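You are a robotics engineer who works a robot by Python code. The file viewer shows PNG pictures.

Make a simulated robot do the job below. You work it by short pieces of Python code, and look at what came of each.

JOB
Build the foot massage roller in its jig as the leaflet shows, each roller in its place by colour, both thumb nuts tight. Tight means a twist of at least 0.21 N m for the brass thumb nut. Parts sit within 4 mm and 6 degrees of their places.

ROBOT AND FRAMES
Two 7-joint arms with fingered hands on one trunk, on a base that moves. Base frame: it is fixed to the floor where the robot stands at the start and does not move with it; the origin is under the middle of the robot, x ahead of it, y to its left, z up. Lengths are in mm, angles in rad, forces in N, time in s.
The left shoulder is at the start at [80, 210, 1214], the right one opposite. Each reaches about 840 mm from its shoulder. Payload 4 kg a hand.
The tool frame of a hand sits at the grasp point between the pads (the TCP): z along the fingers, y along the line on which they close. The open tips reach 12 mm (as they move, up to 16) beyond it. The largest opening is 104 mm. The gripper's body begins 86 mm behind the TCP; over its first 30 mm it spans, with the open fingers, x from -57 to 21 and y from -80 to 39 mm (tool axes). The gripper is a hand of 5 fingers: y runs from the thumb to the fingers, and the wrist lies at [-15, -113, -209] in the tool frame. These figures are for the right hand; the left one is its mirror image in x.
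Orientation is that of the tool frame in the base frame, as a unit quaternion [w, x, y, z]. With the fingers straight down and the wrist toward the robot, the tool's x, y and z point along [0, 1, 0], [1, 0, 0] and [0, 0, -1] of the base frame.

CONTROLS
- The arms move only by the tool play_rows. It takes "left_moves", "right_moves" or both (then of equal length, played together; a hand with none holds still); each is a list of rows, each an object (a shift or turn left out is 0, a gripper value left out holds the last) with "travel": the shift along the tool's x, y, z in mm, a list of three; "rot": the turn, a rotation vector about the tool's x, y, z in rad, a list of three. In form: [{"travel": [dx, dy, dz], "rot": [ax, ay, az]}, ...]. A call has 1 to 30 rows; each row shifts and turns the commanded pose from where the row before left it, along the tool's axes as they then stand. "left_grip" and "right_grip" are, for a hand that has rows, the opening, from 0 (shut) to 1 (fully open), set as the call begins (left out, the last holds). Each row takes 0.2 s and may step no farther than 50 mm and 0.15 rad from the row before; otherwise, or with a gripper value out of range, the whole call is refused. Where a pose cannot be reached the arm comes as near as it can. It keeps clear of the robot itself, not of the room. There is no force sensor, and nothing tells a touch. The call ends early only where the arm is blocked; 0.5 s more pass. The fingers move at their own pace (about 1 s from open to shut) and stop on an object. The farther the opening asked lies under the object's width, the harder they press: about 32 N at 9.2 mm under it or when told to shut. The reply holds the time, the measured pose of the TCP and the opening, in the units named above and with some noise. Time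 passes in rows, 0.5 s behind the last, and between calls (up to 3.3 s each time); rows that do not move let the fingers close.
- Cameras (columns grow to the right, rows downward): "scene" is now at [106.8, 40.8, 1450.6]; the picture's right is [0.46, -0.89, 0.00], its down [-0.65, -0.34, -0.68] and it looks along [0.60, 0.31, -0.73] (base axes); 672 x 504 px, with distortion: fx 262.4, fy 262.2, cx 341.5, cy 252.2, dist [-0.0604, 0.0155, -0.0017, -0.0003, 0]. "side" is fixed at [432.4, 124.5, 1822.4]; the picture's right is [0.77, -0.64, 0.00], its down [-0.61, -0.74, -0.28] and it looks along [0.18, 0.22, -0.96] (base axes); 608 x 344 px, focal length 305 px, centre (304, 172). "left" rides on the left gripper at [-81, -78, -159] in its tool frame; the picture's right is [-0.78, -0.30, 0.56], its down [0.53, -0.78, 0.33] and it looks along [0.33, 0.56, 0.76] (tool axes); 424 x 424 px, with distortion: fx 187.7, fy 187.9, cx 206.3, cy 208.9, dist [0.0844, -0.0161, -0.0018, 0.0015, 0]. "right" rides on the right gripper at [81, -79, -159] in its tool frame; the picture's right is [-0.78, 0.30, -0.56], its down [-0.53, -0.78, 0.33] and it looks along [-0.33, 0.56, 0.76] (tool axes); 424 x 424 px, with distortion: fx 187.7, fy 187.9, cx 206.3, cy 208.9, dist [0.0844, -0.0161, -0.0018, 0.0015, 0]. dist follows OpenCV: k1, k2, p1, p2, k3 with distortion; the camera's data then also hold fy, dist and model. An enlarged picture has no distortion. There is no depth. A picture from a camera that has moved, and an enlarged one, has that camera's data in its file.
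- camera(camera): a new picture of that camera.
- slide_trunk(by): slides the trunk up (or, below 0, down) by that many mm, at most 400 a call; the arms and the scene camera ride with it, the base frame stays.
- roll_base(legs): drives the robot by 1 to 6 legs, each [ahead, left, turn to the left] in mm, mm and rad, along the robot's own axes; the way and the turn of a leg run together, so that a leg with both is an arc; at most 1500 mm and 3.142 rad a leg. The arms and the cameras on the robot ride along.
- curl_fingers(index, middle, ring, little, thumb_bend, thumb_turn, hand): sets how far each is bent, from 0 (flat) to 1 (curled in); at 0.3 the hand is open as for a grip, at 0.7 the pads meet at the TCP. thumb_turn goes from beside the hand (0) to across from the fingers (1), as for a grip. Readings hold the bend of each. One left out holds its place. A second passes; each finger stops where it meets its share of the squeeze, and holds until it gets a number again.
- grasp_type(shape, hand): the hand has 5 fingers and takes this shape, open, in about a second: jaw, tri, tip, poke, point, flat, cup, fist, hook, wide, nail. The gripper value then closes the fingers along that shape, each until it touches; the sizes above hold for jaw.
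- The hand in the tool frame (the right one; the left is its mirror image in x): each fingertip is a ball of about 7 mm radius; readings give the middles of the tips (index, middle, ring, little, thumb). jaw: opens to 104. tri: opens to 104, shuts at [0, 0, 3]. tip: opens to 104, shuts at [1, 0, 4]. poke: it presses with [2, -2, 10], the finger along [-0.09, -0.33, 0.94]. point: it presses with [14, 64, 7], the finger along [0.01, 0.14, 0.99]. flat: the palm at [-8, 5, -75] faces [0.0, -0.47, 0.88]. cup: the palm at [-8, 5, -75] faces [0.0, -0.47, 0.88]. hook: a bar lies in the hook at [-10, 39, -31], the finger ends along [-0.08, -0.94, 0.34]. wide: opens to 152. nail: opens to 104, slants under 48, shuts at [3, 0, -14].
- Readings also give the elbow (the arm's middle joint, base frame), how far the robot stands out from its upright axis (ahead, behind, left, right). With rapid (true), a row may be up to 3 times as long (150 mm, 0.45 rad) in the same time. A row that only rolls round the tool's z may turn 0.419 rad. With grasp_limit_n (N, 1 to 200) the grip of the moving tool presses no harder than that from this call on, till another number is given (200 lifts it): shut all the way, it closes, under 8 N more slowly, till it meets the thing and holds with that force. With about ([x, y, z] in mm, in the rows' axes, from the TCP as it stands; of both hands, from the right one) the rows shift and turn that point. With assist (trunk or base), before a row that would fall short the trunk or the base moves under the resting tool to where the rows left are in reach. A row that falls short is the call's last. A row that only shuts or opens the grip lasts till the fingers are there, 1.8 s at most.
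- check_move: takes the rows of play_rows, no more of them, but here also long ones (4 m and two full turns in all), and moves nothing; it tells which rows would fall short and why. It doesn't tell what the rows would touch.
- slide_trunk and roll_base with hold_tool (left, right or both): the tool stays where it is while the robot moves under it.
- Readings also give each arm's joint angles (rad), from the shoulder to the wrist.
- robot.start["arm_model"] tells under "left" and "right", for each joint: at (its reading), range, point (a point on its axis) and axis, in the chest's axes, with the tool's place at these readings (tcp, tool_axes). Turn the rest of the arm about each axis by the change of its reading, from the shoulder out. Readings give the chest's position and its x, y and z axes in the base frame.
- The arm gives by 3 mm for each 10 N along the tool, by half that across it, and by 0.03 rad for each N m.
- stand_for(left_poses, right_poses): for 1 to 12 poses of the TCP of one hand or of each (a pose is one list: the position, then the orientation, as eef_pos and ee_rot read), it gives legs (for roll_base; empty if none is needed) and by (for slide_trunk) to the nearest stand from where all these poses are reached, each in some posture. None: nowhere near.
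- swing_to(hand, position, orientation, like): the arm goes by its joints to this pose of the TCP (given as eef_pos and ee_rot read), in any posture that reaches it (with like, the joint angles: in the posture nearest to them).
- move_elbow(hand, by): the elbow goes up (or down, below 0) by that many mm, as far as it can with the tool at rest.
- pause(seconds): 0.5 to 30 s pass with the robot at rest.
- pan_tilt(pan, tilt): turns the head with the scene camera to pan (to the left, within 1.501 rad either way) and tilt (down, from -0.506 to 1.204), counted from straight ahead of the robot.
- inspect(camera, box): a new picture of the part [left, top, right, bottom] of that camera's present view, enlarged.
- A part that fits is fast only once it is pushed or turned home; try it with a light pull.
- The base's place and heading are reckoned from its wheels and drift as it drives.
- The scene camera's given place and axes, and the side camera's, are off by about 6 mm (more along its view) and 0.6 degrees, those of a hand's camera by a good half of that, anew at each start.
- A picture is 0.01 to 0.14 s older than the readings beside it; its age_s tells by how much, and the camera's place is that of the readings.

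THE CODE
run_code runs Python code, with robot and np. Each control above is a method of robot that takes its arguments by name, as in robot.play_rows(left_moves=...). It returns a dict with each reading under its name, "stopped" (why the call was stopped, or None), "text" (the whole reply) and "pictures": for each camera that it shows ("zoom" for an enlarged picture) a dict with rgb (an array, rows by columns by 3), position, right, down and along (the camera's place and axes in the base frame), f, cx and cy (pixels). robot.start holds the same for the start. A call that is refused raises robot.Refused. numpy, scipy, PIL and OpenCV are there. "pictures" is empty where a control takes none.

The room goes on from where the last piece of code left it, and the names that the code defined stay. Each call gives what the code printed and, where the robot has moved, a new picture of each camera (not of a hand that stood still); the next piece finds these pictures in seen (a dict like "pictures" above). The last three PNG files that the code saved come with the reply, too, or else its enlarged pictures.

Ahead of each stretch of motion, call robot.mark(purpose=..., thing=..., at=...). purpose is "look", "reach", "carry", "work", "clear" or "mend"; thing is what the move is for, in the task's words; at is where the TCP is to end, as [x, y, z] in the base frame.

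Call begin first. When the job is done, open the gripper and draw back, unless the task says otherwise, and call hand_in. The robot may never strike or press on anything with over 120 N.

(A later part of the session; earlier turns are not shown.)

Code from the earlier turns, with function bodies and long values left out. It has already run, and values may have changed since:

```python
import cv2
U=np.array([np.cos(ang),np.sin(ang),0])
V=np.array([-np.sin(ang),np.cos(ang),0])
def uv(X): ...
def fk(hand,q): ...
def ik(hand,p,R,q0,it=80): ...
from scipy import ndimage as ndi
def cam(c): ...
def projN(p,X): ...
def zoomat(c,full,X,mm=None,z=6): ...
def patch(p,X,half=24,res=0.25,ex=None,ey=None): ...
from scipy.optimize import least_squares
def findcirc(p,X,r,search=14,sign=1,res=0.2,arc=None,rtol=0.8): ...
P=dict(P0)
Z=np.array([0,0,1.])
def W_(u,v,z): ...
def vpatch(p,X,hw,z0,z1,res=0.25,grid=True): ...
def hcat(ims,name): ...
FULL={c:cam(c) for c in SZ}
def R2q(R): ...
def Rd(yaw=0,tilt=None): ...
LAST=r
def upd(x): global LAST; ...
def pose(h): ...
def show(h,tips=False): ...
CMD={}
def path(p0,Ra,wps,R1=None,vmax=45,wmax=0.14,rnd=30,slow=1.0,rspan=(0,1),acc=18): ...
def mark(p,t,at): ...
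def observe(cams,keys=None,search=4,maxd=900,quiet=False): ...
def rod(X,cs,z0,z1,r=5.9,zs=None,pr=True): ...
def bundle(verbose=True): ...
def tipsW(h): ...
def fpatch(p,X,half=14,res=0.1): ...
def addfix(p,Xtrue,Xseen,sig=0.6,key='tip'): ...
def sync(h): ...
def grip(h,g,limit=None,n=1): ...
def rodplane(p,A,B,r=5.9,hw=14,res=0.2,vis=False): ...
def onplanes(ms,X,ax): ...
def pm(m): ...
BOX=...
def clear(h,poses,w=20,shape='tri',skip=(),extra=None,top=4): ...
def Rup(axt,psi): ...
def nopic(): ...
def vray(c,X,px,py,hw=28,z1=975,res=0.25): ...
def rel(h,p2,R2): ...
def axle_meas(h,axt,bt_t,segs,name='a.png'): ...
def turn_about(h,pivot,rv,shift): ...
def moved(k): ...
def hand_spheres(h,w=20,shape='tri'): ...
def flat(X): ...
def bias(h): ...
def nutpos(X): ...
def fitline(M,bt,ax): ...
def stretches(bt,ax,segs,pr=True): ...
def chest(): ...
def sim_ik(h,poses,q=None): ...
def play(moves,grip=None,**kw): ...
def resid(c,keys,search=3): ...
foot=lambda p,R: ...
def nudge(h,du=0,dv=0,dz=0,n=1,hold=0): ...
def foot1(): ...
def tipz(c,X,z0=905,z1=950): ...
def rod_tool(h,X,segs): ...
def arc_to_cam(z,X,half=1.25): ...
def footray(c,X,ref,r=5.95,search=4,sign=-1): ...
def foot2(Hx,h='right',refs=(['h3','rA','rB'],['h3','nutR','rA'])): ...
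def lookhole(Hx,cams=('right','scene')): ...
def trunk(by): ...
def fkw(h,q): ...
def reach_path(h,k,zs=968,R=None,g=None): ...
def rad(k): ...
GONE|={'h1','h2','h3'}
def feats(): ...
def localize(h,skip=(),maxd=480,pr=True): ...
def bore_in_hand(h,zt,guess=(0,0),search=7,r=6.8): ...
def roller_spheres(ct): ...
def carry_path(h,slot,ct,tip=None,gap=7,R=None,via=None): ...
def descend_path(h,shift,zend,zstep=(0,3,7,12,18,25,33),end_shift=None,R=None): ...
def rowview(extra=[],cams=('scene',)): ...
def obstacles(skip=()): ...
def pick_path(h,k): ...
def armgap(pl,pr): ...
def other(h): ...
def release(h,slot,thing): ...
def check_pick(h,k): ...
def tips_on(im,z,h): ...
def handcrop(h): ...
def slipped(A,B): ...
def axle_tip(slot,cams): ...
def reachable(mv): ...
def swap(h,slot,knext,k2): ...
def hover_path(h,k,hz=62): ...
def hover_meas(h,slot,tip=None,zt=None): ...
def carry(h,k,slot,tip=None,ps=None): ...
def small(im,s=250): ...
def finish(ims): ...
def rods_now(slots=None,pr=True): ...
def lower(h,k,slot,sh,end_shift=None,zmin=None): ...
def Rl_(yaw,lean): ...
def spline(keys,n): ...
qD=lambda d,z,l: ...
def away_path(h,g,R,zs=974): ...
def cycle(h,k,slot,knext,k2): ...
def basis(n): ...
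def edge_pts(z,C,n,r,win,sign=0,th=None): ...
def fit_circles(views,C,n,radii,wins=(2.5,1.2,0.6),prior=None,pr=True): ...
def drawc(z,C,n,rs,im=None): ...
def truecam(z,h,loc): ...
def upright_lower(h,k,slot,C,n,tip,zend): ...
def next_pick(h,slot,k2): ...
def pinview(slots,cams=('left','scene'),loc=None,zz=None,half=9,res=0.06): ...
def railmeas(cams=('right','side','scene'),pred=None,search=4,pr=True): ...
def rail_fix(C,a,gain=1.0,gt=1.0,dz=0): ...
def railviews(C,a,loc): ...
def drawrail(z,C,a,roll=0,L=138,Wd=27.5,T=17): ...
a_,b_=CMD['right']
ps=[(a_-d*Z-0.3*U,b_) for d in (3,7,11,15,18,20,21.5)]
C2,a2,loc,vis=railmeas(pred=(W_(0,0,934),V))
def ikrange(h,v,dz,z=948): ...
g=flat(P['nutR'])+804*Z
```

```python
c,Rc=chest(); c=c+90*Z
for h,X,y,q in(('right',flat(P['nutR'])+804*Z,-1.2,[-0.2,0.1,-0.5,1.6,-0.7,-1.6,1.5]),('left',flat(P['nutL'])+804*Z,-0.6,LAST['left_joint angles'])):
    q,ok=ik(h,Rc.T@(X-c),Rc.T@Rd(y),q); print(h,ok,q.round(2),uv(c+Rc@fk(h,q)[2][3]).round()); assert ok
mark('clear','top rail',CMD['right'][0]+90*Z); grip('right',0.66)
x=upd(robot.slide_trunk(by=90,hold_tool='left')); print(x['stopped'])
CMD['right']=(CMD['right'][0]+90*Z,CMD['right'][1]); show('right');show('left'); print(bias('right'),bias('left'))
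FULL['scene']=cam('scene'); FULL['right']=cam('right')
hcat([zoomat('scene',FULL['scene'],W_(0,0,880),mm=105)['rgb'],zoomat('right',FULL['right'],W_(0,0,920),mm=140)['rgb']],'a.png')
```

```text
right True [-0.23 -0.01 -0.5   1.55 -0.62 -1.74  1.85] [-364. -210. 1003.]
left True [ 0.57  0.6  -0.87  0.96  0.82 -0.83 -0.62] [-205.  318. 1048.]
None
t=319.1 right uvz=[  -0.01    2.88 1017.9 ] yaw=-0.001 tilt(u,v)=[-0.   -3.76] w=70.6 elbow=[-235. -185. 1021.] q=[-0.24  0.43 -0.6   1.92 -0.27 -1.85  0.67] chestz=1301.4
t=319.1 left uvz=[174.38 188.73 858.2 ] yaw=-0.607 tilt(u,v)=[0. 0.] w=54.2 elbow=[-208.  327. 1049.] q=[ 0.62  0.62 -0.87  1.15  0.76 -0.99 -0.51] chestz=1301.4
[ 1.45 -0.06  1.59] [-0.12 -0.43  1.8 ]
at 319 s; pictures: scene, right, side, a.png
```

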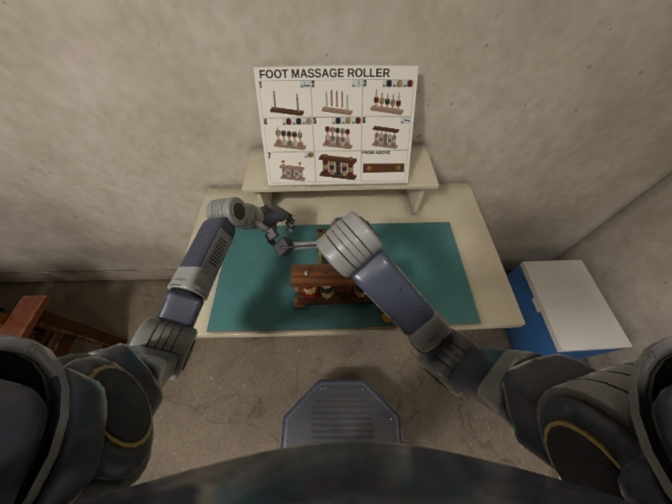

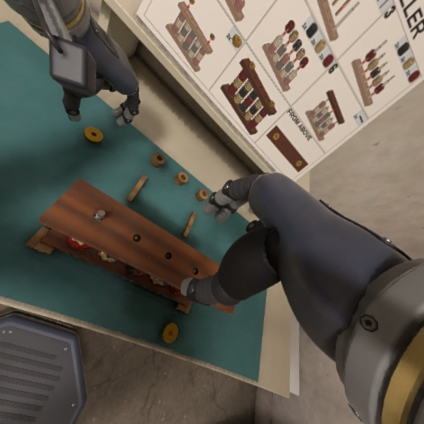

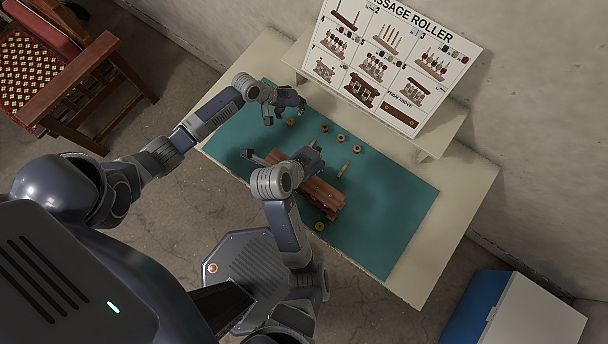

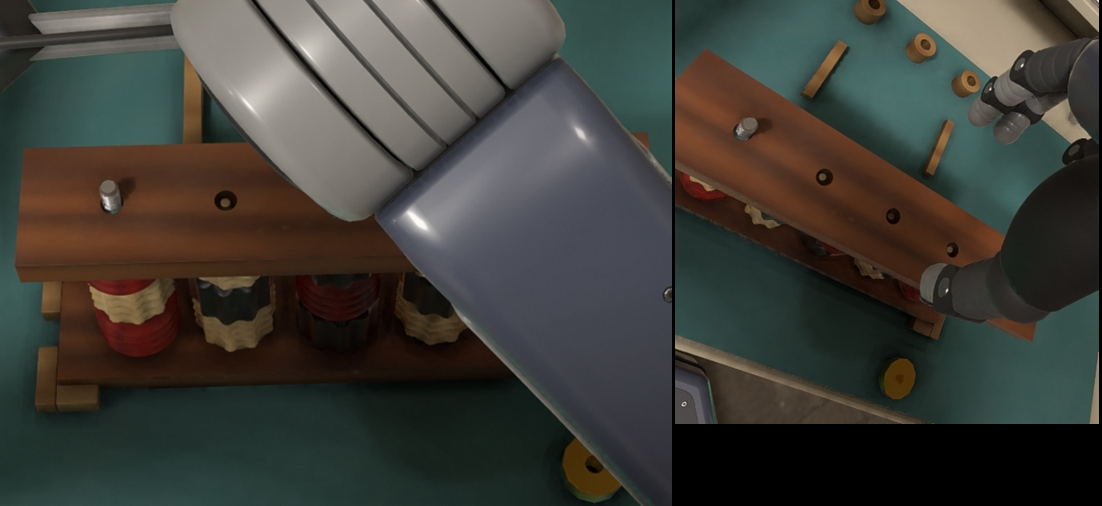

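```python
C2,a2,loc,vis=railmeas(pred=(W_(0,0,934),V))
for i in (2,3,4): P['r%d'%i]=C2+a2*(144-48*i); P['r%d'%i][2]=C2[2]; GONE.discard('r%d'%i)
print({k:uv(P[k]) for k in('r2','r3','r4')}, feats())
for c in('scene','side'): print(c,resid(c,['nutR','nutL','HB1','HB2','HB3']))
c0,Rc0=CMD['right']; gN=flat(P['nutR'])+804.2*Z; RN=Rd(-1.2)
ps=path(c0,Rc0,[W_(-84,-128,992),np.r_[(gN-4*U-3*V)[:2],880],np.r_[gN[:2],835]],RN,rspan=(0,0.72),vmax=36,acc=14,slow=1.5,rnd=45)
print(len(ps),clear('right',ps,48,skip=('table','nutR'),top=4),reachable({'right':ps}))
for (q,ok,el) in sim_ik('right',ps+[(gN,RN)])[::2]: print(ok,q.round(2),el.round())
nopic()
```

```text
loc right ['nutL', 'HB1', 'HB2'] shift [-0.12  0.52 -0.32] rot [0.02 0.03 0.  ] sd [0.62 0.64 0.66] cost 0.4
right 2 [ -1.04  48.16 934.  ] 4.83 0.92 1.0
right 3 [ -1.09   0.18 934.  ] 4.82 0.93 1.0
right 4 [ -1.13 -47.83 934.  ] 4.82 0.91 1.0
side 4 [ -0.78 -48.2  934.  ] 4.85 0.9 0.92
scene 2 [ -1.04  48.01 934.  ] 4.79 0.93 1.0
rail L hole [ -0.81  95.97 933.42] R hole [ -0.93 -96.03 933.68] cost 2.2 sd [0.2  0.11 0.42] [0.39 0.81] in tool [ 2.05 -0.7  84.07] [ 1.   -0.   -0.06]
{'r2': array([ -0.84,  47.97, 933.55]), 'r3': array([ -0.87,  -0.03, 933.55]), 'r4': array([ -0.9 , -48.03, 933.55])} ['nutL', 'nutR', 'r2', 'r3', 'r4', 'HB1', 'HB2', 'HB3']
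scene [('nutR', array([-0.01, -0.03])), ('HB1', array([-0.15, -0.06]))]
side [('nutR', array([ 0.1 , -0.05])), ('nutL', array([ 0.1 , -0.06])), ('HB1', array([ 0.09, -0.12])), ('HB2', array([-0.01, -0.09])), ('HB3', array([-0.  , -0.07]))]
15 [('toprail', (18.5, 14, [9.0, 25.0, -88.0])), ('jigR', (26.0, 14, [9.0, 31.0, 3.0])), ('base', (32.3, 14, [9.0, 31.0, 3.0])), ('st_postR', (40.6, 14, [9.0, 25.0, -88.0]))] True
True [-0.25  0.43 -0.6   1.93 -0.3  -1.88  0.7 ] [-236. -184. 1021.]
True [-0.24  0.33 -0.6   2.   -0.45 -1.97  0.84] [-261. -190. 1012.]
True [-0.73  0.2  -0.04  2.07 -0.7  -1.98  0.89] [-314. -172. 1003.]
True [-1.46  0.14  0.76  2.1  -0.84 -1.99  1.03] [-354. -168. 1002.]
True [-1.82  0.12  1.15  1.98 -0.84 -1.98  1.35] [-368. -175. 1002.]
True [-1.81  0.07  1.13  1.83 -0.74 -1.95  1.61] [-365. -189. 1001.]
True [-1.84  0.01  1.11  1.71 -0.65 -1.88  1.75] [-360. -208. 1001.]
True [-1.84 -0.    1.11  1.65 -0.63 -1.83  1.79] [-359. -211. 1001.]
at 319 s; pictures: scene, side, a.png
```

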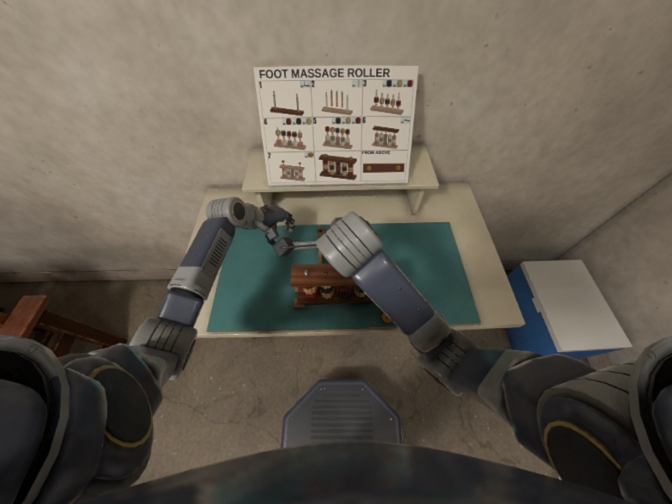

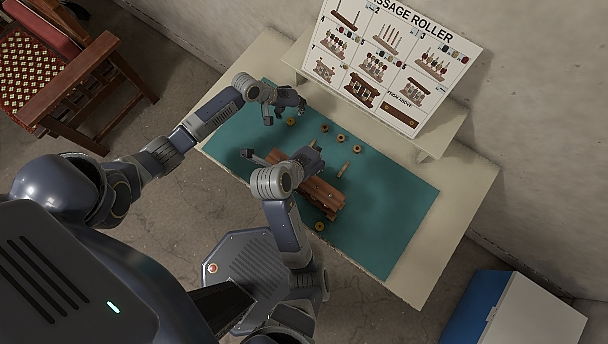

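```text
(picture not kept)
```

```python
for yN,wps,rs in ((-1.15,[W_(-88,-125,975),W_(-98,-140,880),np.r_[gN[:2],832]],(0.3,1.0)),(-1.15,[W_(-80,-130,975),W_(-88,-150,880),np.r_[gN[:2],832]],(0.35,1.0))):
    RN=Rd(yN); ps=path(c0,Rc0,wps,RN,rspan=rs,vmax=36,acc=14,slow=1.3,rnd=45,wmax=0.145)
    print(len(ps),clear('right',ps+[(gN,RN)],48,skip=('table','nutR'),top=4),reachable({'right':ps}))
    for (q,ok,el),(p_,R_) in list(zip(sim_ik('right',ps+[(gN,RN)]),ps+[(gN,RN)]))[::2]: print(ok,q.round(2),el.round(),uv(p_).round())
nopic()
```

```text
14 [('jigR', (6.5, 14, [9.0, 36.0, -5.0])), ('toprail', (12.1, 14, [86.0, -87.0, -170.0])), ('base', (20.9, 14, [9.0, 36.0, -5.0])), ('a2', (23.8, 14, [86.0, -87.0, -170.0]))] True
True [-0.23  0.41 -0.6   1.94 -0.28 -1.85  0.65] [-239. -187. 1020.] [  -4.   -5. 1017.]
True [-0.13  0.24 -0.62  2.08 -0.34 -1.81  0.56] [-287. -202. 1006.] [ -29.  -41. 1004.]
True [-0.06  0.04 -0.6   2.2  -0.44 -1.73  0.52] [-350. -208. 1001.] [-57. -80. 991.]
True [-0.04 -0.15 -0.59  2.23 -0.63 -1.68  0.71] [-405. -209. 1007.] [ -82. -117.  968.]
True [-0.02 -0.25 -0.59  2.11 -0.75 -1.62  1.02] [-434. -207. 1014.] [ -93. -133.  923.]
True [ 0.02 -0.2  -0.65  1.9  -0.77 -1.66  1.38] [-419. -205. 1010.] [ -91. -133.  873.]
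True [ 0.04 -0.06 -0.73  1.7  -0.69 -1.76  1.68] [-379. -208. 1003.] [ -80. -121.  838.]
True [ 0.04 -0.04 -0.74  1.57 -0.66 -1.7   1.79] [-373. -208. 1002.] [ -77. -119.  804.]
15 [('jigR', (6.5, 15, [9.0, 36.0, -5.0])), ('toprail', (12.1, 15, [86.0, -87.0, -170.0])), ('base', (20.9, 15, [9.0, 36.0, -5.0])), ('a2', (23.8, 15, [86.0, -87.0, -170.0]))] True
True [-0.23  0.42 -0.6   1.94 -0.28 -1.85  0.65] [-238. -187. 1020.] [  -3.   -5. 1017.]
True [-0.14  0.26 -0.61  2.06 -0.33 -1.81  0.56] [-282. -201. 1007.] [ -24.  -39. 1006.]
True [-0.03  0.06 -0.59  2.19 -0.37 -1.71  0.43] [-342. -208. 1001.] [-48. -78. 993.]
True [-0.01 -0.11 -0.57  2.24 -0.53 -1.65  0.56] [-395. -206. 1005.] [ -70. -115.  975.]
True [ 0.01 -0.24 -0.56  2.17 -0.68 -1.57  0.83] [-432. -204. 1014.] [ -83. -138.  938.]
True [ 0.04 -0.24 -0.6   1.99 -0.76 -1.58  1.17] [-432. -202. 1014.] [ -85. -143.  891.]
True [ 0.07 -0.12 -0.71  1.77 -0.74 -1.7   1.55] [-397. -205. 1005.] [ -81. -130.  849.]
True [ 0.06 -0.03 -0.77  1.66 -0.66 -1.78  1.74] [-369. -208. 1002.] [ -77. -119.  832.]
at 319 s; pictures: scene, side, a.png
```

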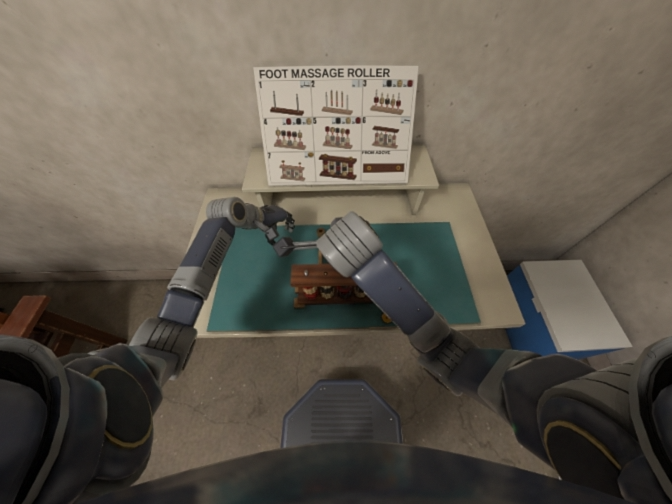

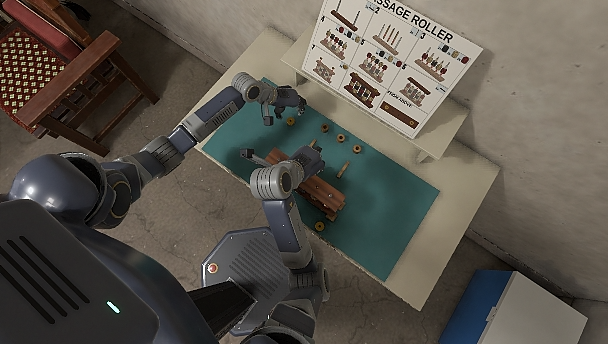

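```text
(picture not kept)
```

```python
print(clear('right',ps,70,skip=('table','nutR'),top=2))
mark('reach','right thumb nut',gN); play({'right':ps},{'right':0.43}); show('right',True)
pt,Rt=localize('right'); print('nut top in tool',Rt.T@(P['nutR']-pt))
z=zoomat('right',FULL['right'],P['nutR'],mm=40); FULL['scene']=cam('scene')
hcat([z['rgb'],zoomat('scene',FULL['scene'],W_(-20,-80,900),mm=90)['rgb']],'a.png')
```

```text
[('toprail', (12.3, 8, [9.0, 42.0, 3.0])), ('jigR', (21.0, 14, [9.0, 42.0, 3.0]))]
t=322.6 right uvz=[ -76.86 -118.6   830.2 ] yaw=-1.149 tilt(u,v)=[0.1  0.24] w=44.6 elbow=[-374. -208. 1001.] q=[ 0.03 -0.04 -0.73  1.66 -0.66 -1.76  1.74] chestz=1301.5
   tips [[8.8, 29.9, 3.3], [-8.8, 28.7, 4.5], [-24.8, -7.3, -54.9], [-35.9, -8.2, -62.1], [0.2, -29.2, 3.4]] bend [0.53, 0.53, 0.95, 0.96, 0.53, 1.0]
loc right ['r4'] shift [-0.41 -0.3  -0.06] rot [ 0.01 -0.01  0.  ] sd [0.77 0.56 1.01] cost 0.2
nut top in tool [-0.02 -0.31 24.18]
at 323 s; pictures: scene, right, side, a.png
```

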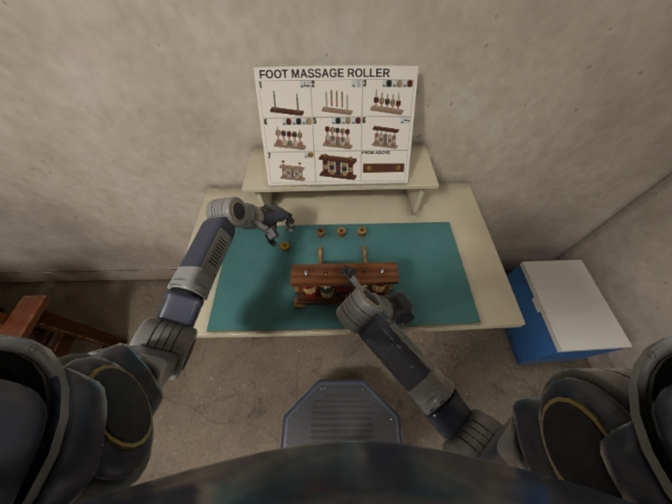

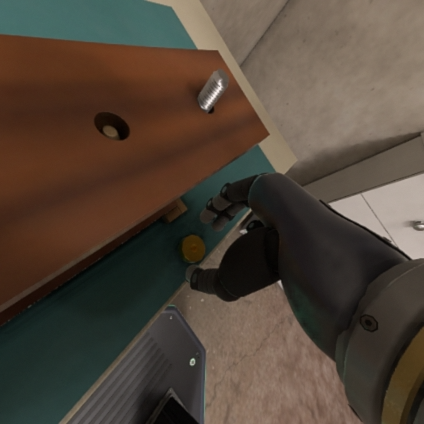

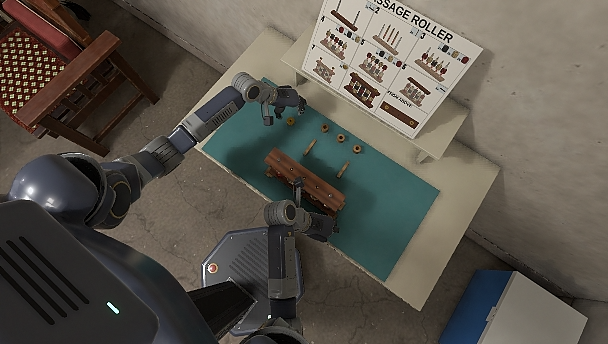

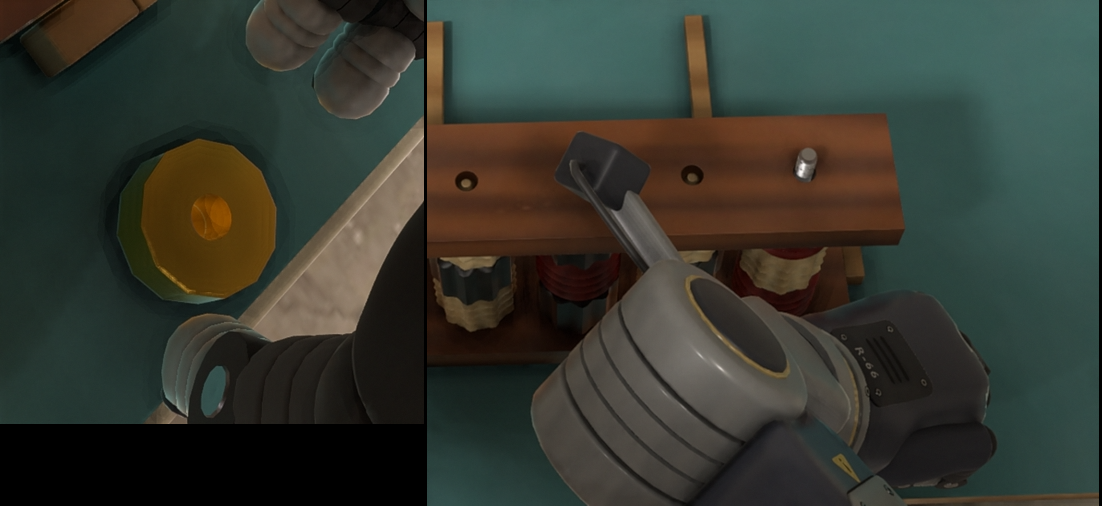

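```python
loc=(pt,Rt)
zs=truecam(zoomat('right',FULL['right'],W_(0,-96,941),mm=12),'right',loc)
im1,ex_=vpatch(zs,W_(0,-96,941),10,930,952,res=0.05)
zn=truecam(zoomat('right',FULL['right'],P['nutR'],mm=24),'right',loc)
im2=patch(zn,P['nutR'],26,0.118); 
im3,_=vpatch(zn,P['nutR']+15*(lambda d:d/np.linalg.norm(d))(flat(zn['position']-P['nutR'])),16,785,811,res=0.06)
hcat([im1,im2,im3],'a.png')
```

```text
at 323 s; pictures: a.png
```

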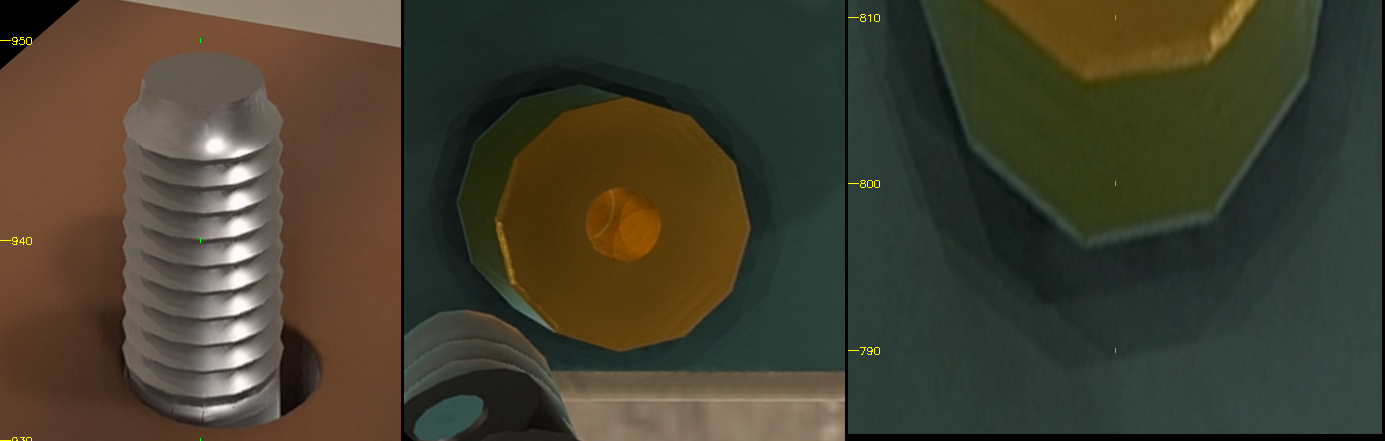

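```python
def nutfit(z,X,search=3.0,res=0.1,R_=15.0,ph0=None):
    """12-gon outline of a nut's top in the level plane through X: centre, vertex angle (from U, mod 30 deg), radius"""
    half=21+search; im=patch(z,X,half,res); f_=np.log(im.astype(np.float32)+10); f_=ndi.gaussian_filter(f_,(1.2,1.2,0))
    gy,gx=np.gradient(f_,axis=(0,1)); c0=(im.shape[0]-1)/2
    ts=np.linspace(0.15,0.85,7)
    def pts(cu,cv,ph,r):
        a=ph+np.arange(13)*np.pi/6; vx=np.c_[cu+r*np.cos(a),cv+r*np.sin(a)]
        p=(vx[:-1,None]*(1-ts)[None,:,None]+vx[1:,None]*ts[None,:,None]).reshape(-1,2); an=np.repeat(a[:-1]+np.pi/12,len(ts))
        return p,np.c_[np.cos(an),np.sin(an)]
    def gn(p,n):
        r_,c_=c0-p[...,0]/res,c0-p[...,1]/res
        g=np.stack([ndi.map_coordinates(gy[...,k],[r_,c_],order=1)*n[...,0]+ndi.map_coordinates(gx[...,k],[r_,c_],order=1)*n[...,1] for k in range(3)],-1)
        return np.linalg.norm(g,axis=-1)
    gs=np.arange(-search,search+.01,0.2); D=np.array([(a,b) for a in gs for b in gs]); best=(-1,)
    for ph in np.radians(np.arange(0,30,2)):
        for r in (R_-0.3,R_,R_+0.3):
            p,n=pts(0,0,ph,r); s=np.sqrt(gn(p[None]+D[:,None],n[None])).mean(1); j=s.argmax()
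            if s[j]>best[0]: best=(s[j],*D[j],ph,r)
    x=np.array(best[1:])
    for win in(0.5,0.3):
        p,n=pts(*x); o=np.arange(-win,win+.001,0.025); g=gn(p[:,None]+n[:,None]*o[None,:,None],n[:,None]); k=g.argmax(1); ok=(k>0)&(k<len(o)-1)&(g.max(1)>0.02)
        E=(p+n*o[k][:,None])[ok]; side=np.repeat(np.arange(12),len(ts))[ok]
        def r_(y):
            an=y[2]+side*np.pi/6+np.pi/12; return (E[:,0]-y[0])*np.cos(an)+(E[:,1]-y[1])*np.sin(an)-y[3]*np.cos(np.pi/12)
        f=least_squares(r_,x,loss='cauchy',f_scale=0.05); x=f.x
    vis=im.copy()
    for q in pts(*x)[0][::2]: cv2.circle(vis,(int(round(c0-q[1]/res)),int(round(c0-q[0]/res))),1,(0,255,0),-1)
    return dict(W=np.array(X)+x[0]*U+x[1]*V,ph=np.degrees(x[2])%30,r=x[3],inl=float((np.abs(f.fun)<0.1).sum()/84),vis=vis)
f=nutfit(zn,P['nutR']); print(uv(f['W']),uv(P['nutR']),f['ph'],f['r'],f['inl'])
FULL['left']=cam('left'); ll=localize('left'); zl=truecam(zoomat('left',FULL['left'],P['nutL'],mm=24),'left',ll)
f2=nutfit(zl,P['nutL']); print(uv(f2['W']),uv(P['nutL']),f2['ph'],f2['r'],f2['inl'])
hcat([f['vis'],f2['vis']],'a.png')
```

```text
[ -77.81 -118.35  805.96] [ -77.37 -118.52  805.96] 28.530572201010298 15.096556644897248 0.9047619047619048
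loc left ['nutL', 'HB1', 'HB2', 'HB3'] shift [-0.06 -0.34  1.  ] rot [-0.04 -0.02 -0.02] sd [0.31 0.22 0.47] cost 0.9
[174.18 188.32 805.93] [174.15 188.34 805.93] 26.9389961074384 15.091504790753707 1.0
at 323 s; pictures: a.png
```

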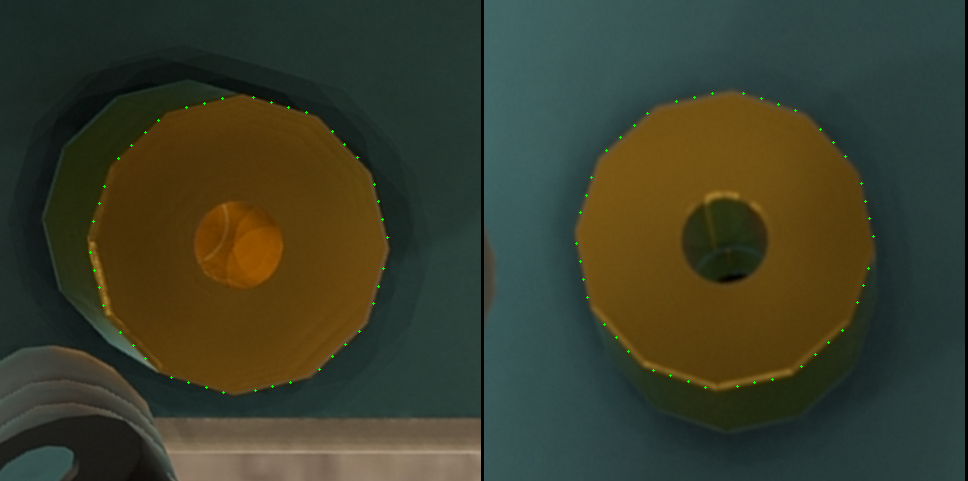

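```python
RN=Rd(-1.335); a_,b_=CMD['right']; tg=np.r_[(a_+flat(f['W']-pt)*0.6)[:2],805.6]
ps=path(a_,b_,[tg],RN,vmax=11,acc=7,slow=1.6,rspan=(0,0.9)); print(len(ps),clear('right',ps,46,skip=('table','nutR'),top=3)); assert reachable({'right':ps})
play({'right':ps}); show('right',True)
def nut_in_hand(h,zt=-1.5,xy=(0,0),search=3,loc=None):
    p,R=pose(h); FULL[h]=cam(h); X=p+R@np.array([*xy,zt]); z=zoomat(h,FULL[h],X,mm=24); f=nutfit(z,X,search)
    o=z['position']; Ws=o+(f['W']-o)*15.09/f['r']; t=R.T@(f['W']-p); ts=R.T@(Ws-p)
    yaw=np.degrees(np.arctan2(R[:,1]@V,R[:,1]@U))
    print('nut in tool',t.round(2),'by size',ts.round(2),'phase',round(f['ph'],1),'flat vs tool y',round((f['ph']+15-yaw+15)%30-15,1),'inl',round(f['inl'],2))
    f.update(t=t,ts=ts,z=z); return f
pt,Rt=localize('right'); print(Rt.T@(P['nutR']-pt))
f=nut_in_hand('right',(Rt.T@(P['nutR']-pt))[2]); hcat([f['vis'],f['z']['rgb']],'a.png')
```

```text
4 [('jigR', (12.9, 3, [9.0, 35.0, -5.0])), ('toprail', (13.1, 3, [86.0, -87.0, -170.0])), ('a2', (18.7, 3, [86.0, -87.0, -170.0]))]
t=323.8 right uvz=[ -78.96 -117.94  804.8 ] yaw=-1.330 tilt(u,v)=[0. 0.] w=44.6 elbow=[-347. -208. 1000.] q=[ 0.01  0.04 -0.75  1.51 -0.56 -1.83  1.98] chestz=1301.5
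   tips [[8.8, 29.9, 3.3], [-8.8, 28.7, 4.5], [-24.8, -7.3, -54.9], [-35.9, -8.2, -62.1], [0.2, -29.2, 3.4]] bend [0.53, 0.53, 0.95, 0.96, 0.53, 1.0]
loc right ['r4'] shift [-0.51 -0.38  0.05] rot [ 0.01 -0.01  0.  ] sd [0.74 0.74 0.94] cost 0.3
[ 2.    0.7  -1.11]
nut in tool [ 1.88 -0.   -1.11] by size [ 1.89 -0.02 -1.14] phase 28.4 flat vs tool y -0.4 inl 0.27
at 324 s; pictures: scene, right, side, a.png
```

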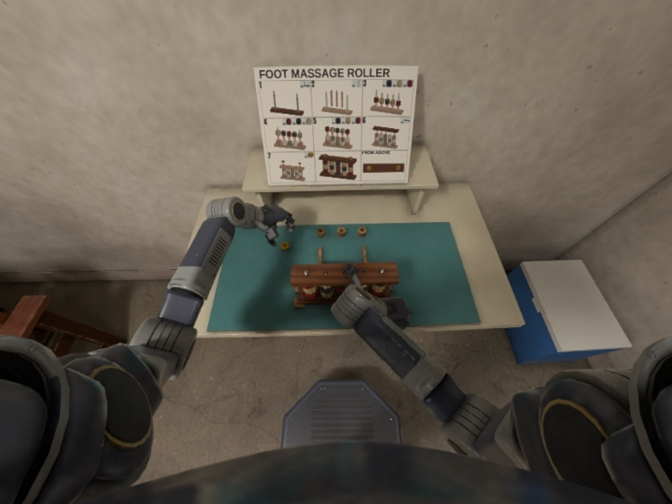

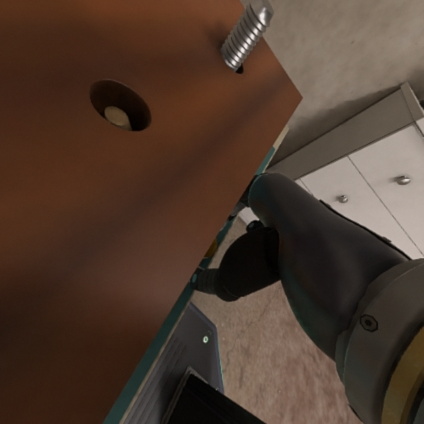

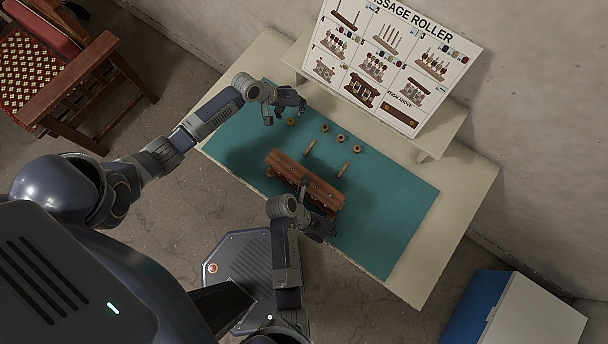

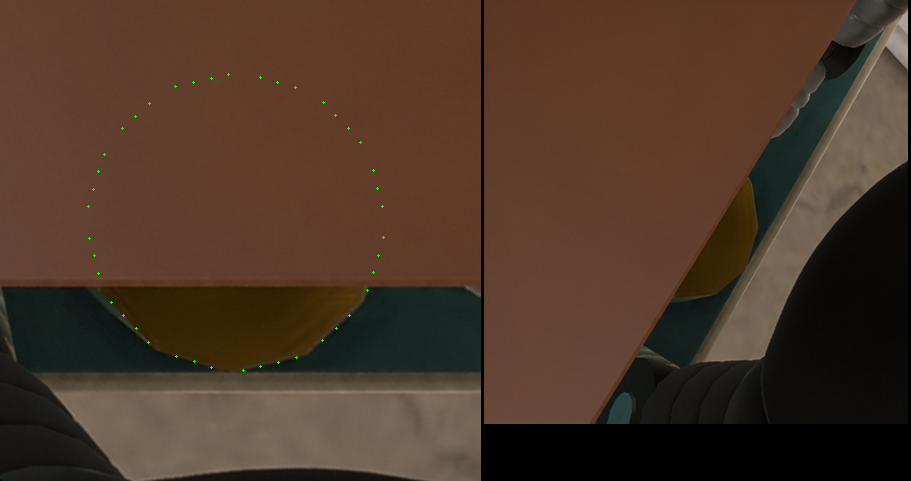

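```python
def studtip(X,cams=('scene','side')):
    rays=[];vis=[]
    for c in cams:
        FULL[c]=cam(c); z=zoomat(c,FULL[c],X,mm=14)
        if z is None: continue
        im=patch(z,X,7,0.05).copy(); cv2.circle(im,(140,140),60,(0,255,0),1); vis.append(im)
    return vis
v_=studtip(W_(0,-96,948))+studtip(W_(0,96,948)); hcat(v_,'a.png')
```

```text
at 324 s; pictures: a.png
```

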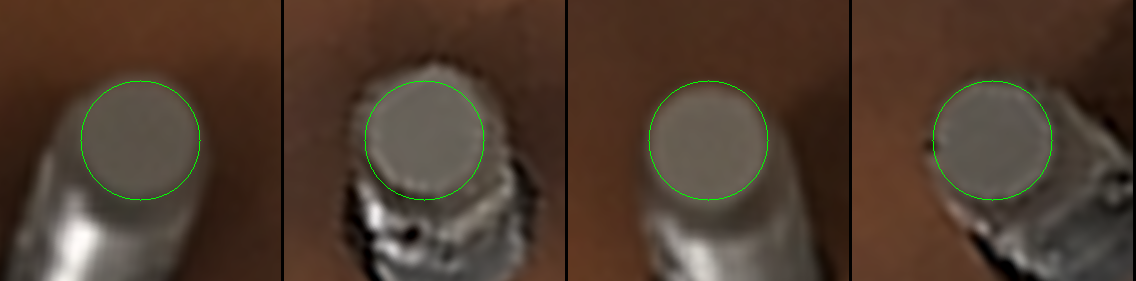

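```python
STUD={'right':W_(0.1,-96,948),'left':W_(-0.1,96,948)}
a_,b_=CMD['right']; d=b_@np.array([1.0,0,0]); sv=CMD['right']; CMD['right']=(a_+d,b_); c0=a_+d
R1=Rd(1.1); tg=STUD['right']+(5+14)*Z-R1@np.array([0,0.5,0])
wps=[c0+42*Z,W_(-92,-146,900),W_(-72,-132,985),np.r_[tg[:2],985],tg]
ps=path(c0,b_,wps,R1,rspan=(0.1,0.95),vmax=36,acc=10,slow=1.3,rnd=35,wmax=0.148)
nutS=np.array([[8*np.cos(t),8*np.sin(t),6.5,8] for t in np.linspace(0,6.28,7)[:-1]])
cl=clear('right',ps,30,skip=('table','nutR'),extra=nutS,top=4); print(len(ps),cl,armgap([CMD['left']],ps)); ok=reachable({'right':ps})
for (q,ok_,el),(p_,R_) in list(zip(sim_ik('right',ps),ps))[::3]: print(ok_,q.round(2),el.round(),uv(p_).round())
CMD['right']=sv; assert ok and cl[0][1][0]>3
play({'right':[(a_+d*0.5,b_),(a_+d,b_)]}); grip('right',0,6); show('right',True); GONE.add('nutR')
assert 22<LAST['right_grip_width']<32
mark('carry','right thumb nut',STUD['right']+13*Z); play({'right':ps}); show('right',True)
loc=localize('right'); f=nut_in_hand('right',-1.1); hcat([f['vis'],f['z']['rgb']],'a.png')
```

```text
23 [('postR', (4.6, 22, [4.0, 7.0, 6.0])), ('jigR', (14.1, 0, [9.0, 22.0, 3.0])), ('toprail', (16.3, 9, [9.0, 36.0, -20.0])), ('a2', (22.0, 0, [86.0, -87.0, -170.0]))] 139
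True [ 0.    0.06 -0.75  1.52 -0.55 -1.85  1.98] [-342. -211. 1001.] [ -77. -118.  809.]
True [ 0.02  0.01 -0.75  1.66 -0.62 -1.87  1.81] [-356. -210. 1001.] [ -78. -121.  841.]
True [ 0.06 -0.24 -0.63  1.95 -0.76 -1.56  1.25] [-432. -201. 1014.] [ -86. -134.  878.]
True [ 0.02 -0.37 -0.42  2.18 -0.55 -1.33  0.67] [-469. -199. 1028.] [ -87. -142.  918.]
True [ 0.01 -0.29 -0.23  2.3  -0.13 -1.37  0.08] [-451. -198. 1020.] [ -78. -137.  957.]
True [ 0.04 -0.05 -0.1   2.23  0.27 -1.6  -0.38] [-379. -196. 1003.] [ -54. -123.  983.]
True [ 0.07  0.2  -0.08  1.99  0.54 -1.75 -0.74] [-306. -202. 1003.] [ -18. -105.  984.]
True [ 0.07  0.27 -0.09  1.85  0.6  -1.75 -0.89] [-285. -205. 1007.] [ -0. -96. 970.]
t=325.9 right uvz=[ -77.22 -119.95  806.2 ] yaw=-1.330 tilt(u,v)=[-0.11  0.  ] w=22.3 elbow=[-346. -209. 1002.] q=[ 0.01  0.04 -0.75  1.52 -0.56 -1.83  1.97] chestz=1301.4
   tips [[9.1, 18.3, 4.0], [-8.3, 17.1, 4.8], [-24.9, -7.2, -57.0], [-35.5, -8.2, -62.8], [0.2, -19.5, 2.9]] bend [0.61, 0.62, 0.96, 0.97, 0.61, 1.0]
t=330.9 right uvz=[ -0.37 -96.96 965.3 ] yaw=1.101 tilt(u,v)=[0. 0.] w=19.8 elbow=[-290. -200. 1009.] q=[ 0.06  0.25 -0.06  1.84  0.6  -1.74 -0.92] chestz=1304.0
   tips [[9.1, 18.3, 4.0], [-9.7, 17.1, 3.1], [-25.1, -4.2, -64.6], [-37.5, -5.5, -70.2], [-0.2, -19.0, 3.1]] bend [0.61, 0.63, 1.0, 1.0, 0.63, 1.0]
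loc right ['r2', 'r3', 'r4', 'HB2'] shift [0.   0.69 0.09] rot [ 0.   -0.06 -0.04] sd [0.21 0.38 0.51] cost 0.7
nut in tool [-0.08 -0.58 -1.1 ] by size [-2.85  2.05  4.22] phase 20.2 flat vs tool y 2.1 inl 0.52
at 331 s; pictures: scene, right, side, a.png
```

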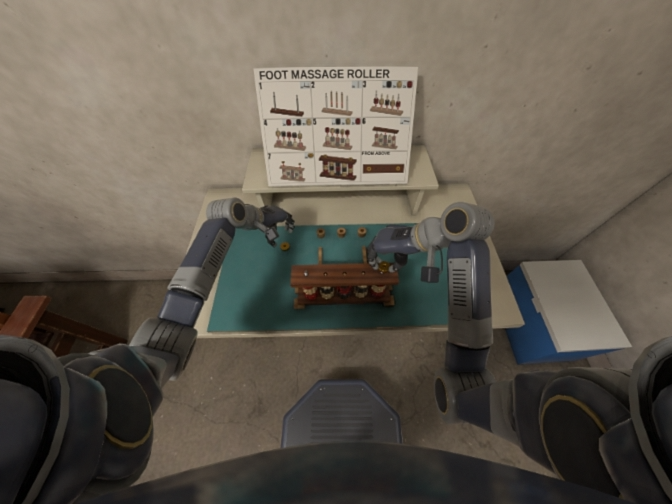

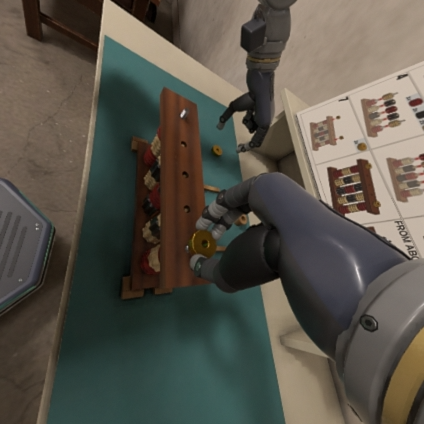

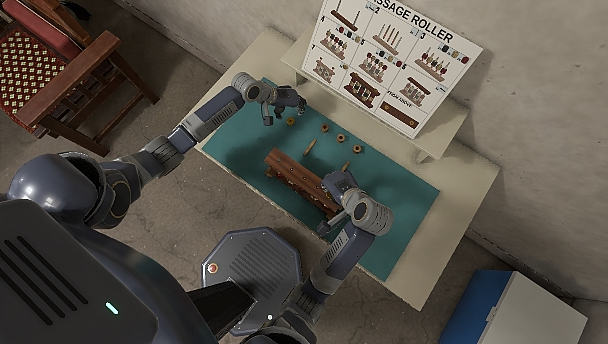

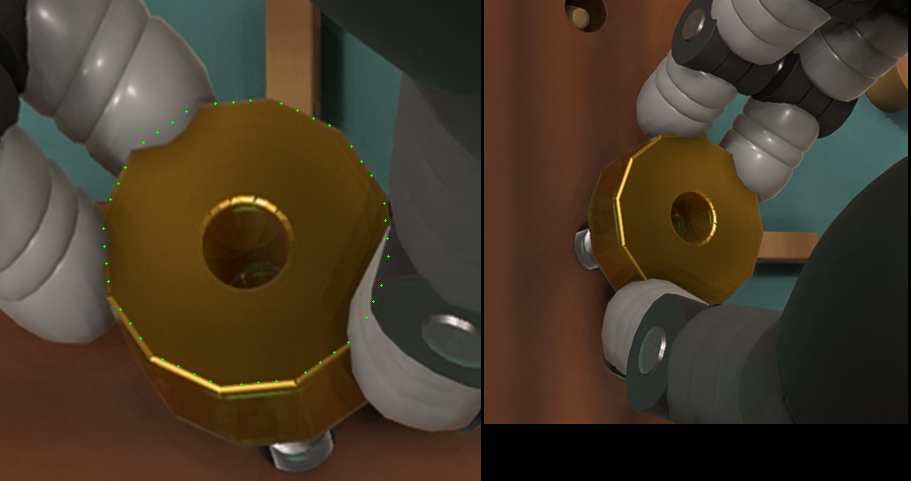

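```python
show('right',True); loc=localize('right')
X=loc[0]+loc[1]@np.array([0,0,2.])
zr=truecam(zoomat('right',FULL['right'],X,mm=24),'right',loc); FULL['scene']=cam('scene'); zs=zoomat('scene',FULL['scene'],X,mm=24); FULL['side']=cam('side'); zd=zoomat('side',FULL['side'],X,mm=24)
def crop(z,X,mm,n=500):
    d=X-z['position']; d/=np.linalg.norm(d); ex=z['right']-d*(z['right']@d); ex/=np.linalg.norm(ex); ey=np.cross(d,ex)
    return patch(z,X,mm,2*mm/n,ex,ey)
hcat([crop(zr,X,26),crop(zs,X-6*Z,30),crop(zd,X,30)],'a.png')
```

```text
t=330.9 right uvz=[ -0.37 -96.96 965.3 ] yaw=1.101 tilt(u,v)=[0. 0.] w=19.8 elbow=[-290. -200. 1009.] q=[ 0.06  0.25 -0.06  1.84  0.6  -1.74 -0.92] chestz=1304.0
   tips [[9.1, 18.3, 4.0], [-9.7, 17.1, 3.1], [-25.1, -4.2, -64.6], [-37.5, -5.5, -70.2], [-0.2, -19.0, 3.1]] bend [0.61, 0.63, 1.0, 1.0, 0.63, 1.0]
loc right ['r2', 'r3', 'r4', 'HB2'] shift [0.01 0.7  0.08] rot [ 0.   -0.06 -0.04] sd [0.21 0.38 0.51] cost 0.7
at 331 s; pictures: a.png
```

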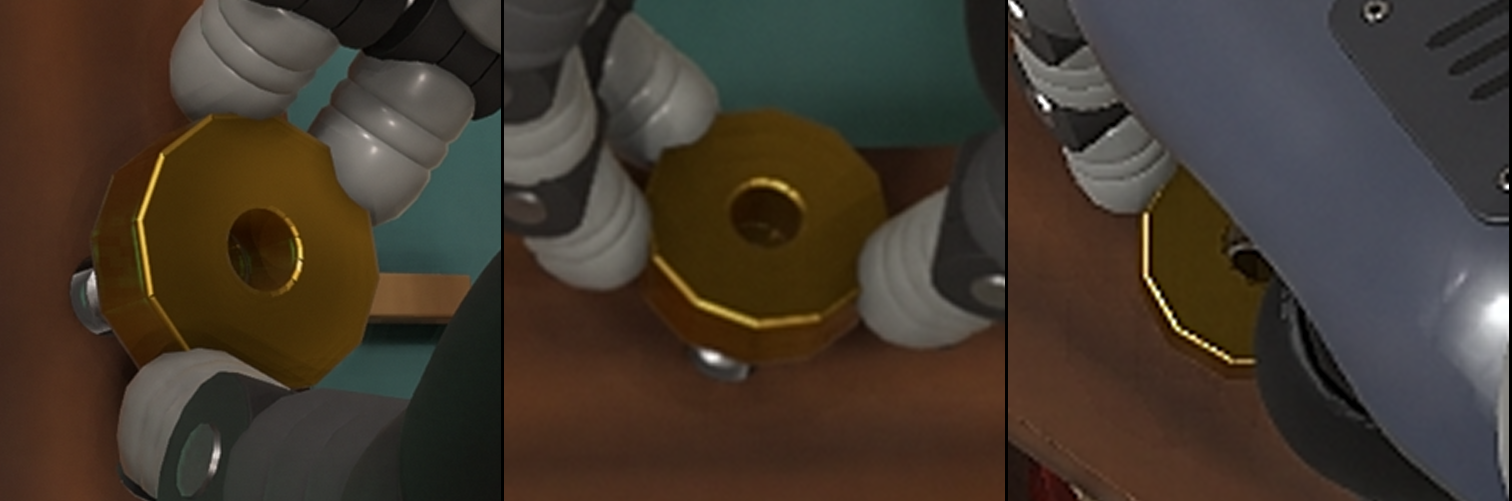

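```python
def nut_model(C,n,ph,R_=15.05,rb=4.35):
    e1=U-(U@n)*n; e1/=np.linalg.norm(e1); e2=np.cross(n,e1); ts=np.linspace(0.15,0.85,6); a=ph+np.arange(13)*np.pi/6
    vx=np.c_[np.cos(a),np.sin(a)]*R_; p=(vx[:-1,None]*(1-ts)[None,:,None]+vx[1:,None]*ts[None,:,None]).reshape(-1,2); an=np.repeat(a[:-1]+np.pi/12,len(ts))
    tb=np.linspace(0,2*np.pi,30,endpoint=False); p=np.vstack([p,rb*np.c_[np.cos(tb),np.sin(tb)]]); an=np.r_[an,tb+np.pi]
    E=np.array([e1,e2]); return C+p@E,np.c_[np.cos(an),np.sin(an)]@E,E
def nut6(views,C,n,ph,wins=(1.8,1.0,0.6,0.35),pr=True,prior=None):
    G=[ndi.gaussian_filter(z['rgb'].astype(np.float32),(0.7,0.7,0)) for z,w in views]
    for win in wins:
        X,N,E=nut_model(C,n,ph); o=np.arange(-win,win+.001,0.04); obs=[]
        for (z,w),g in zip(views,G):
            def samp(Y):
                m=projN(z,Y); return np.stack([ndi.map_coordinates(g[...,k],[m[...,1],m[...,0]],order=1) for k in range(3)],-1)
            ins=samp(X-N*(win+0.8)); brass=(ins[:,2]<0.33*ins[:,0])&(ins[:,1]>0.52*ins[:,0])
            prof=samp(X[:,None]+N[:,None]*o[None,:,None]); outs=samp(X+N*(win+0.5)); grey=(outs[:,2]>0.75*outs[:,0])&(outs[:,1]<1.12*outs[:,0])
            d=np.gradient(ndi.gaussian_filter1d(np.log(prof+10),2,axis=1),axis=1); s=np.linalg.norm(d,axis=2)*np.where(d[...,0]<0,1,0.3); k=s.argmax(1)
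            ok=brass&~grey&(k>0)&(k<len(o)-1)&(s.max(1)>0.006); Y=(X+N*o[k][:,None])[ok]; dd=Y-z['position']; obs.append((np.array(z['position']),dd,np.where(ok)[0],w))
        def un(x):
            nn=n+x[3]*E[0]+x[4]*E[1]; return C+x[:3],nn/np.linalg.norm(nn),ph+x[5]
        def res(x):
            c,nn,p2=un(x); X2,N2,_=nut_model(c,nn,p2); out=[]
            for o_,dd,idx,w in obs:
                Y=o_+dd*(((c-o_)@nn)/(dd@nn))[:,None]; out.append(w*((Y-X2[idx])*N2[idx]).sum(1))
            return np.concatenate(out+[x[:3]*0.01]+([prior(c,nn)] if prior else []))
        f=least_squares(res,np.zeros(6),loss='cauchy',f_scale=max(0.08,win*0.15),x_scale=[1,1,1,.05,.05,.05]); C,n,ph=un(f.x)
    inl=int((np.abs(f.fun)<0.15).sum())
    if pr: print('nut top',uv(C).round(2),'tilt',round(n@U,3),round(n@V,3),'phase',round(np.degrees(ph)%30,1),'inl',inl,len(f.fun),'bottom',uv(C-15*n).round(2))
    return C,n,ph,inl
def nutdraw(z,C,n,ph,mm=24,N=460):
    d=C-z['position']; d/=np.linalg.norm(d); ex=z['right']-d*(z['right']@d); ex/=np.linalg.norm(ex); ey=np.cross(d,ex); res=2*mm/N
    im=patch(z,C,mm,res,ex,ey).copy(); X=nut_model(C,n,ph)[0]; o=z['position']; Y=o+(X-o)*(((C-o)@d)/((X-o)@d))[:,None]
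    for y in Y[::2]: cv2.circle(im,(int(round(N/2+(y-C)@ex/res)),int(round(N/2+(y-C)@ey/res))),1,(0,255,0),-1)
    return im
views=[(zr,1),(zs,0.7),(zd,0.5)]
fb=[findcirc(z,loc[0]-2*Z,4.3,6,res=0.125) for z,_ in views[:2]]; print([(uv(x['W']),x['score']) for x in fb])
best=None
for dz in(-1,-3,-5):
  C0=zr['position']+(fb[0]['W']-zr['position'])*((loc[0][2]+dz-zr['position'][2])/(fb[0]['W'][2]-zr['position'][2]))
  for n0 in(Z,Z-0.2*U):
    r=nut6(views,C0,n0/np.linalg.norm(n0),np.radians(20.2))
    if best is None or r[3]>best[3]: best=r
C,n,ph,_=best; print('in tool',loc[1].T@(C-loc[0]),loc[1].T@n); hcat([nutdraw(z,C,n,ph) for z,_ in views],'a.png')
```

```text
[(array([  1.23, -96.18, 963.38]), 0.9128500819206238), (array([  0.9 , -96.98, 963.38]), 0.8779890537261963)]
nut top [ -0.11 -96.5  965.17] tilt 0.008 0.026 phase 19.3 inl 148 167 bottom [ -0.23 -96.89 950.18]
nut top [ -0.09 -96.49 965.13] tilt 0.009 0.023 phase 19.5 inl 151 168 bottom [ -0.22 -96.83 950.14]
nut top [ -0.08 -96.5  965.11] tilt 0.008 0.026 phase 19.3 inl 151 167 bottom [ -0.2  -96.89 950.12]
nut top [ -0.1  -96.5  965.16] tilt 0.008 0.026 phase 19.4 inl 150 168 bottom [ -0.23 -96.89 950.17]
nut top [ -0.1  -96.49 965.15] tilt 0.008 0.025 phase 19.3 inl 149 167 bottom [ -0.22 -96.86 950.15]
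nut top [ -0.08 -96.49 965.12] tilt 0.009 0.025 phase 19.5 inl 153 169 bottom [ -0.22 -96.86 950.12]
in tool [-0.36 -0.08  0.26] [ 0.    0.03 -1.  ]
at 331 s; pictures: a.png
```

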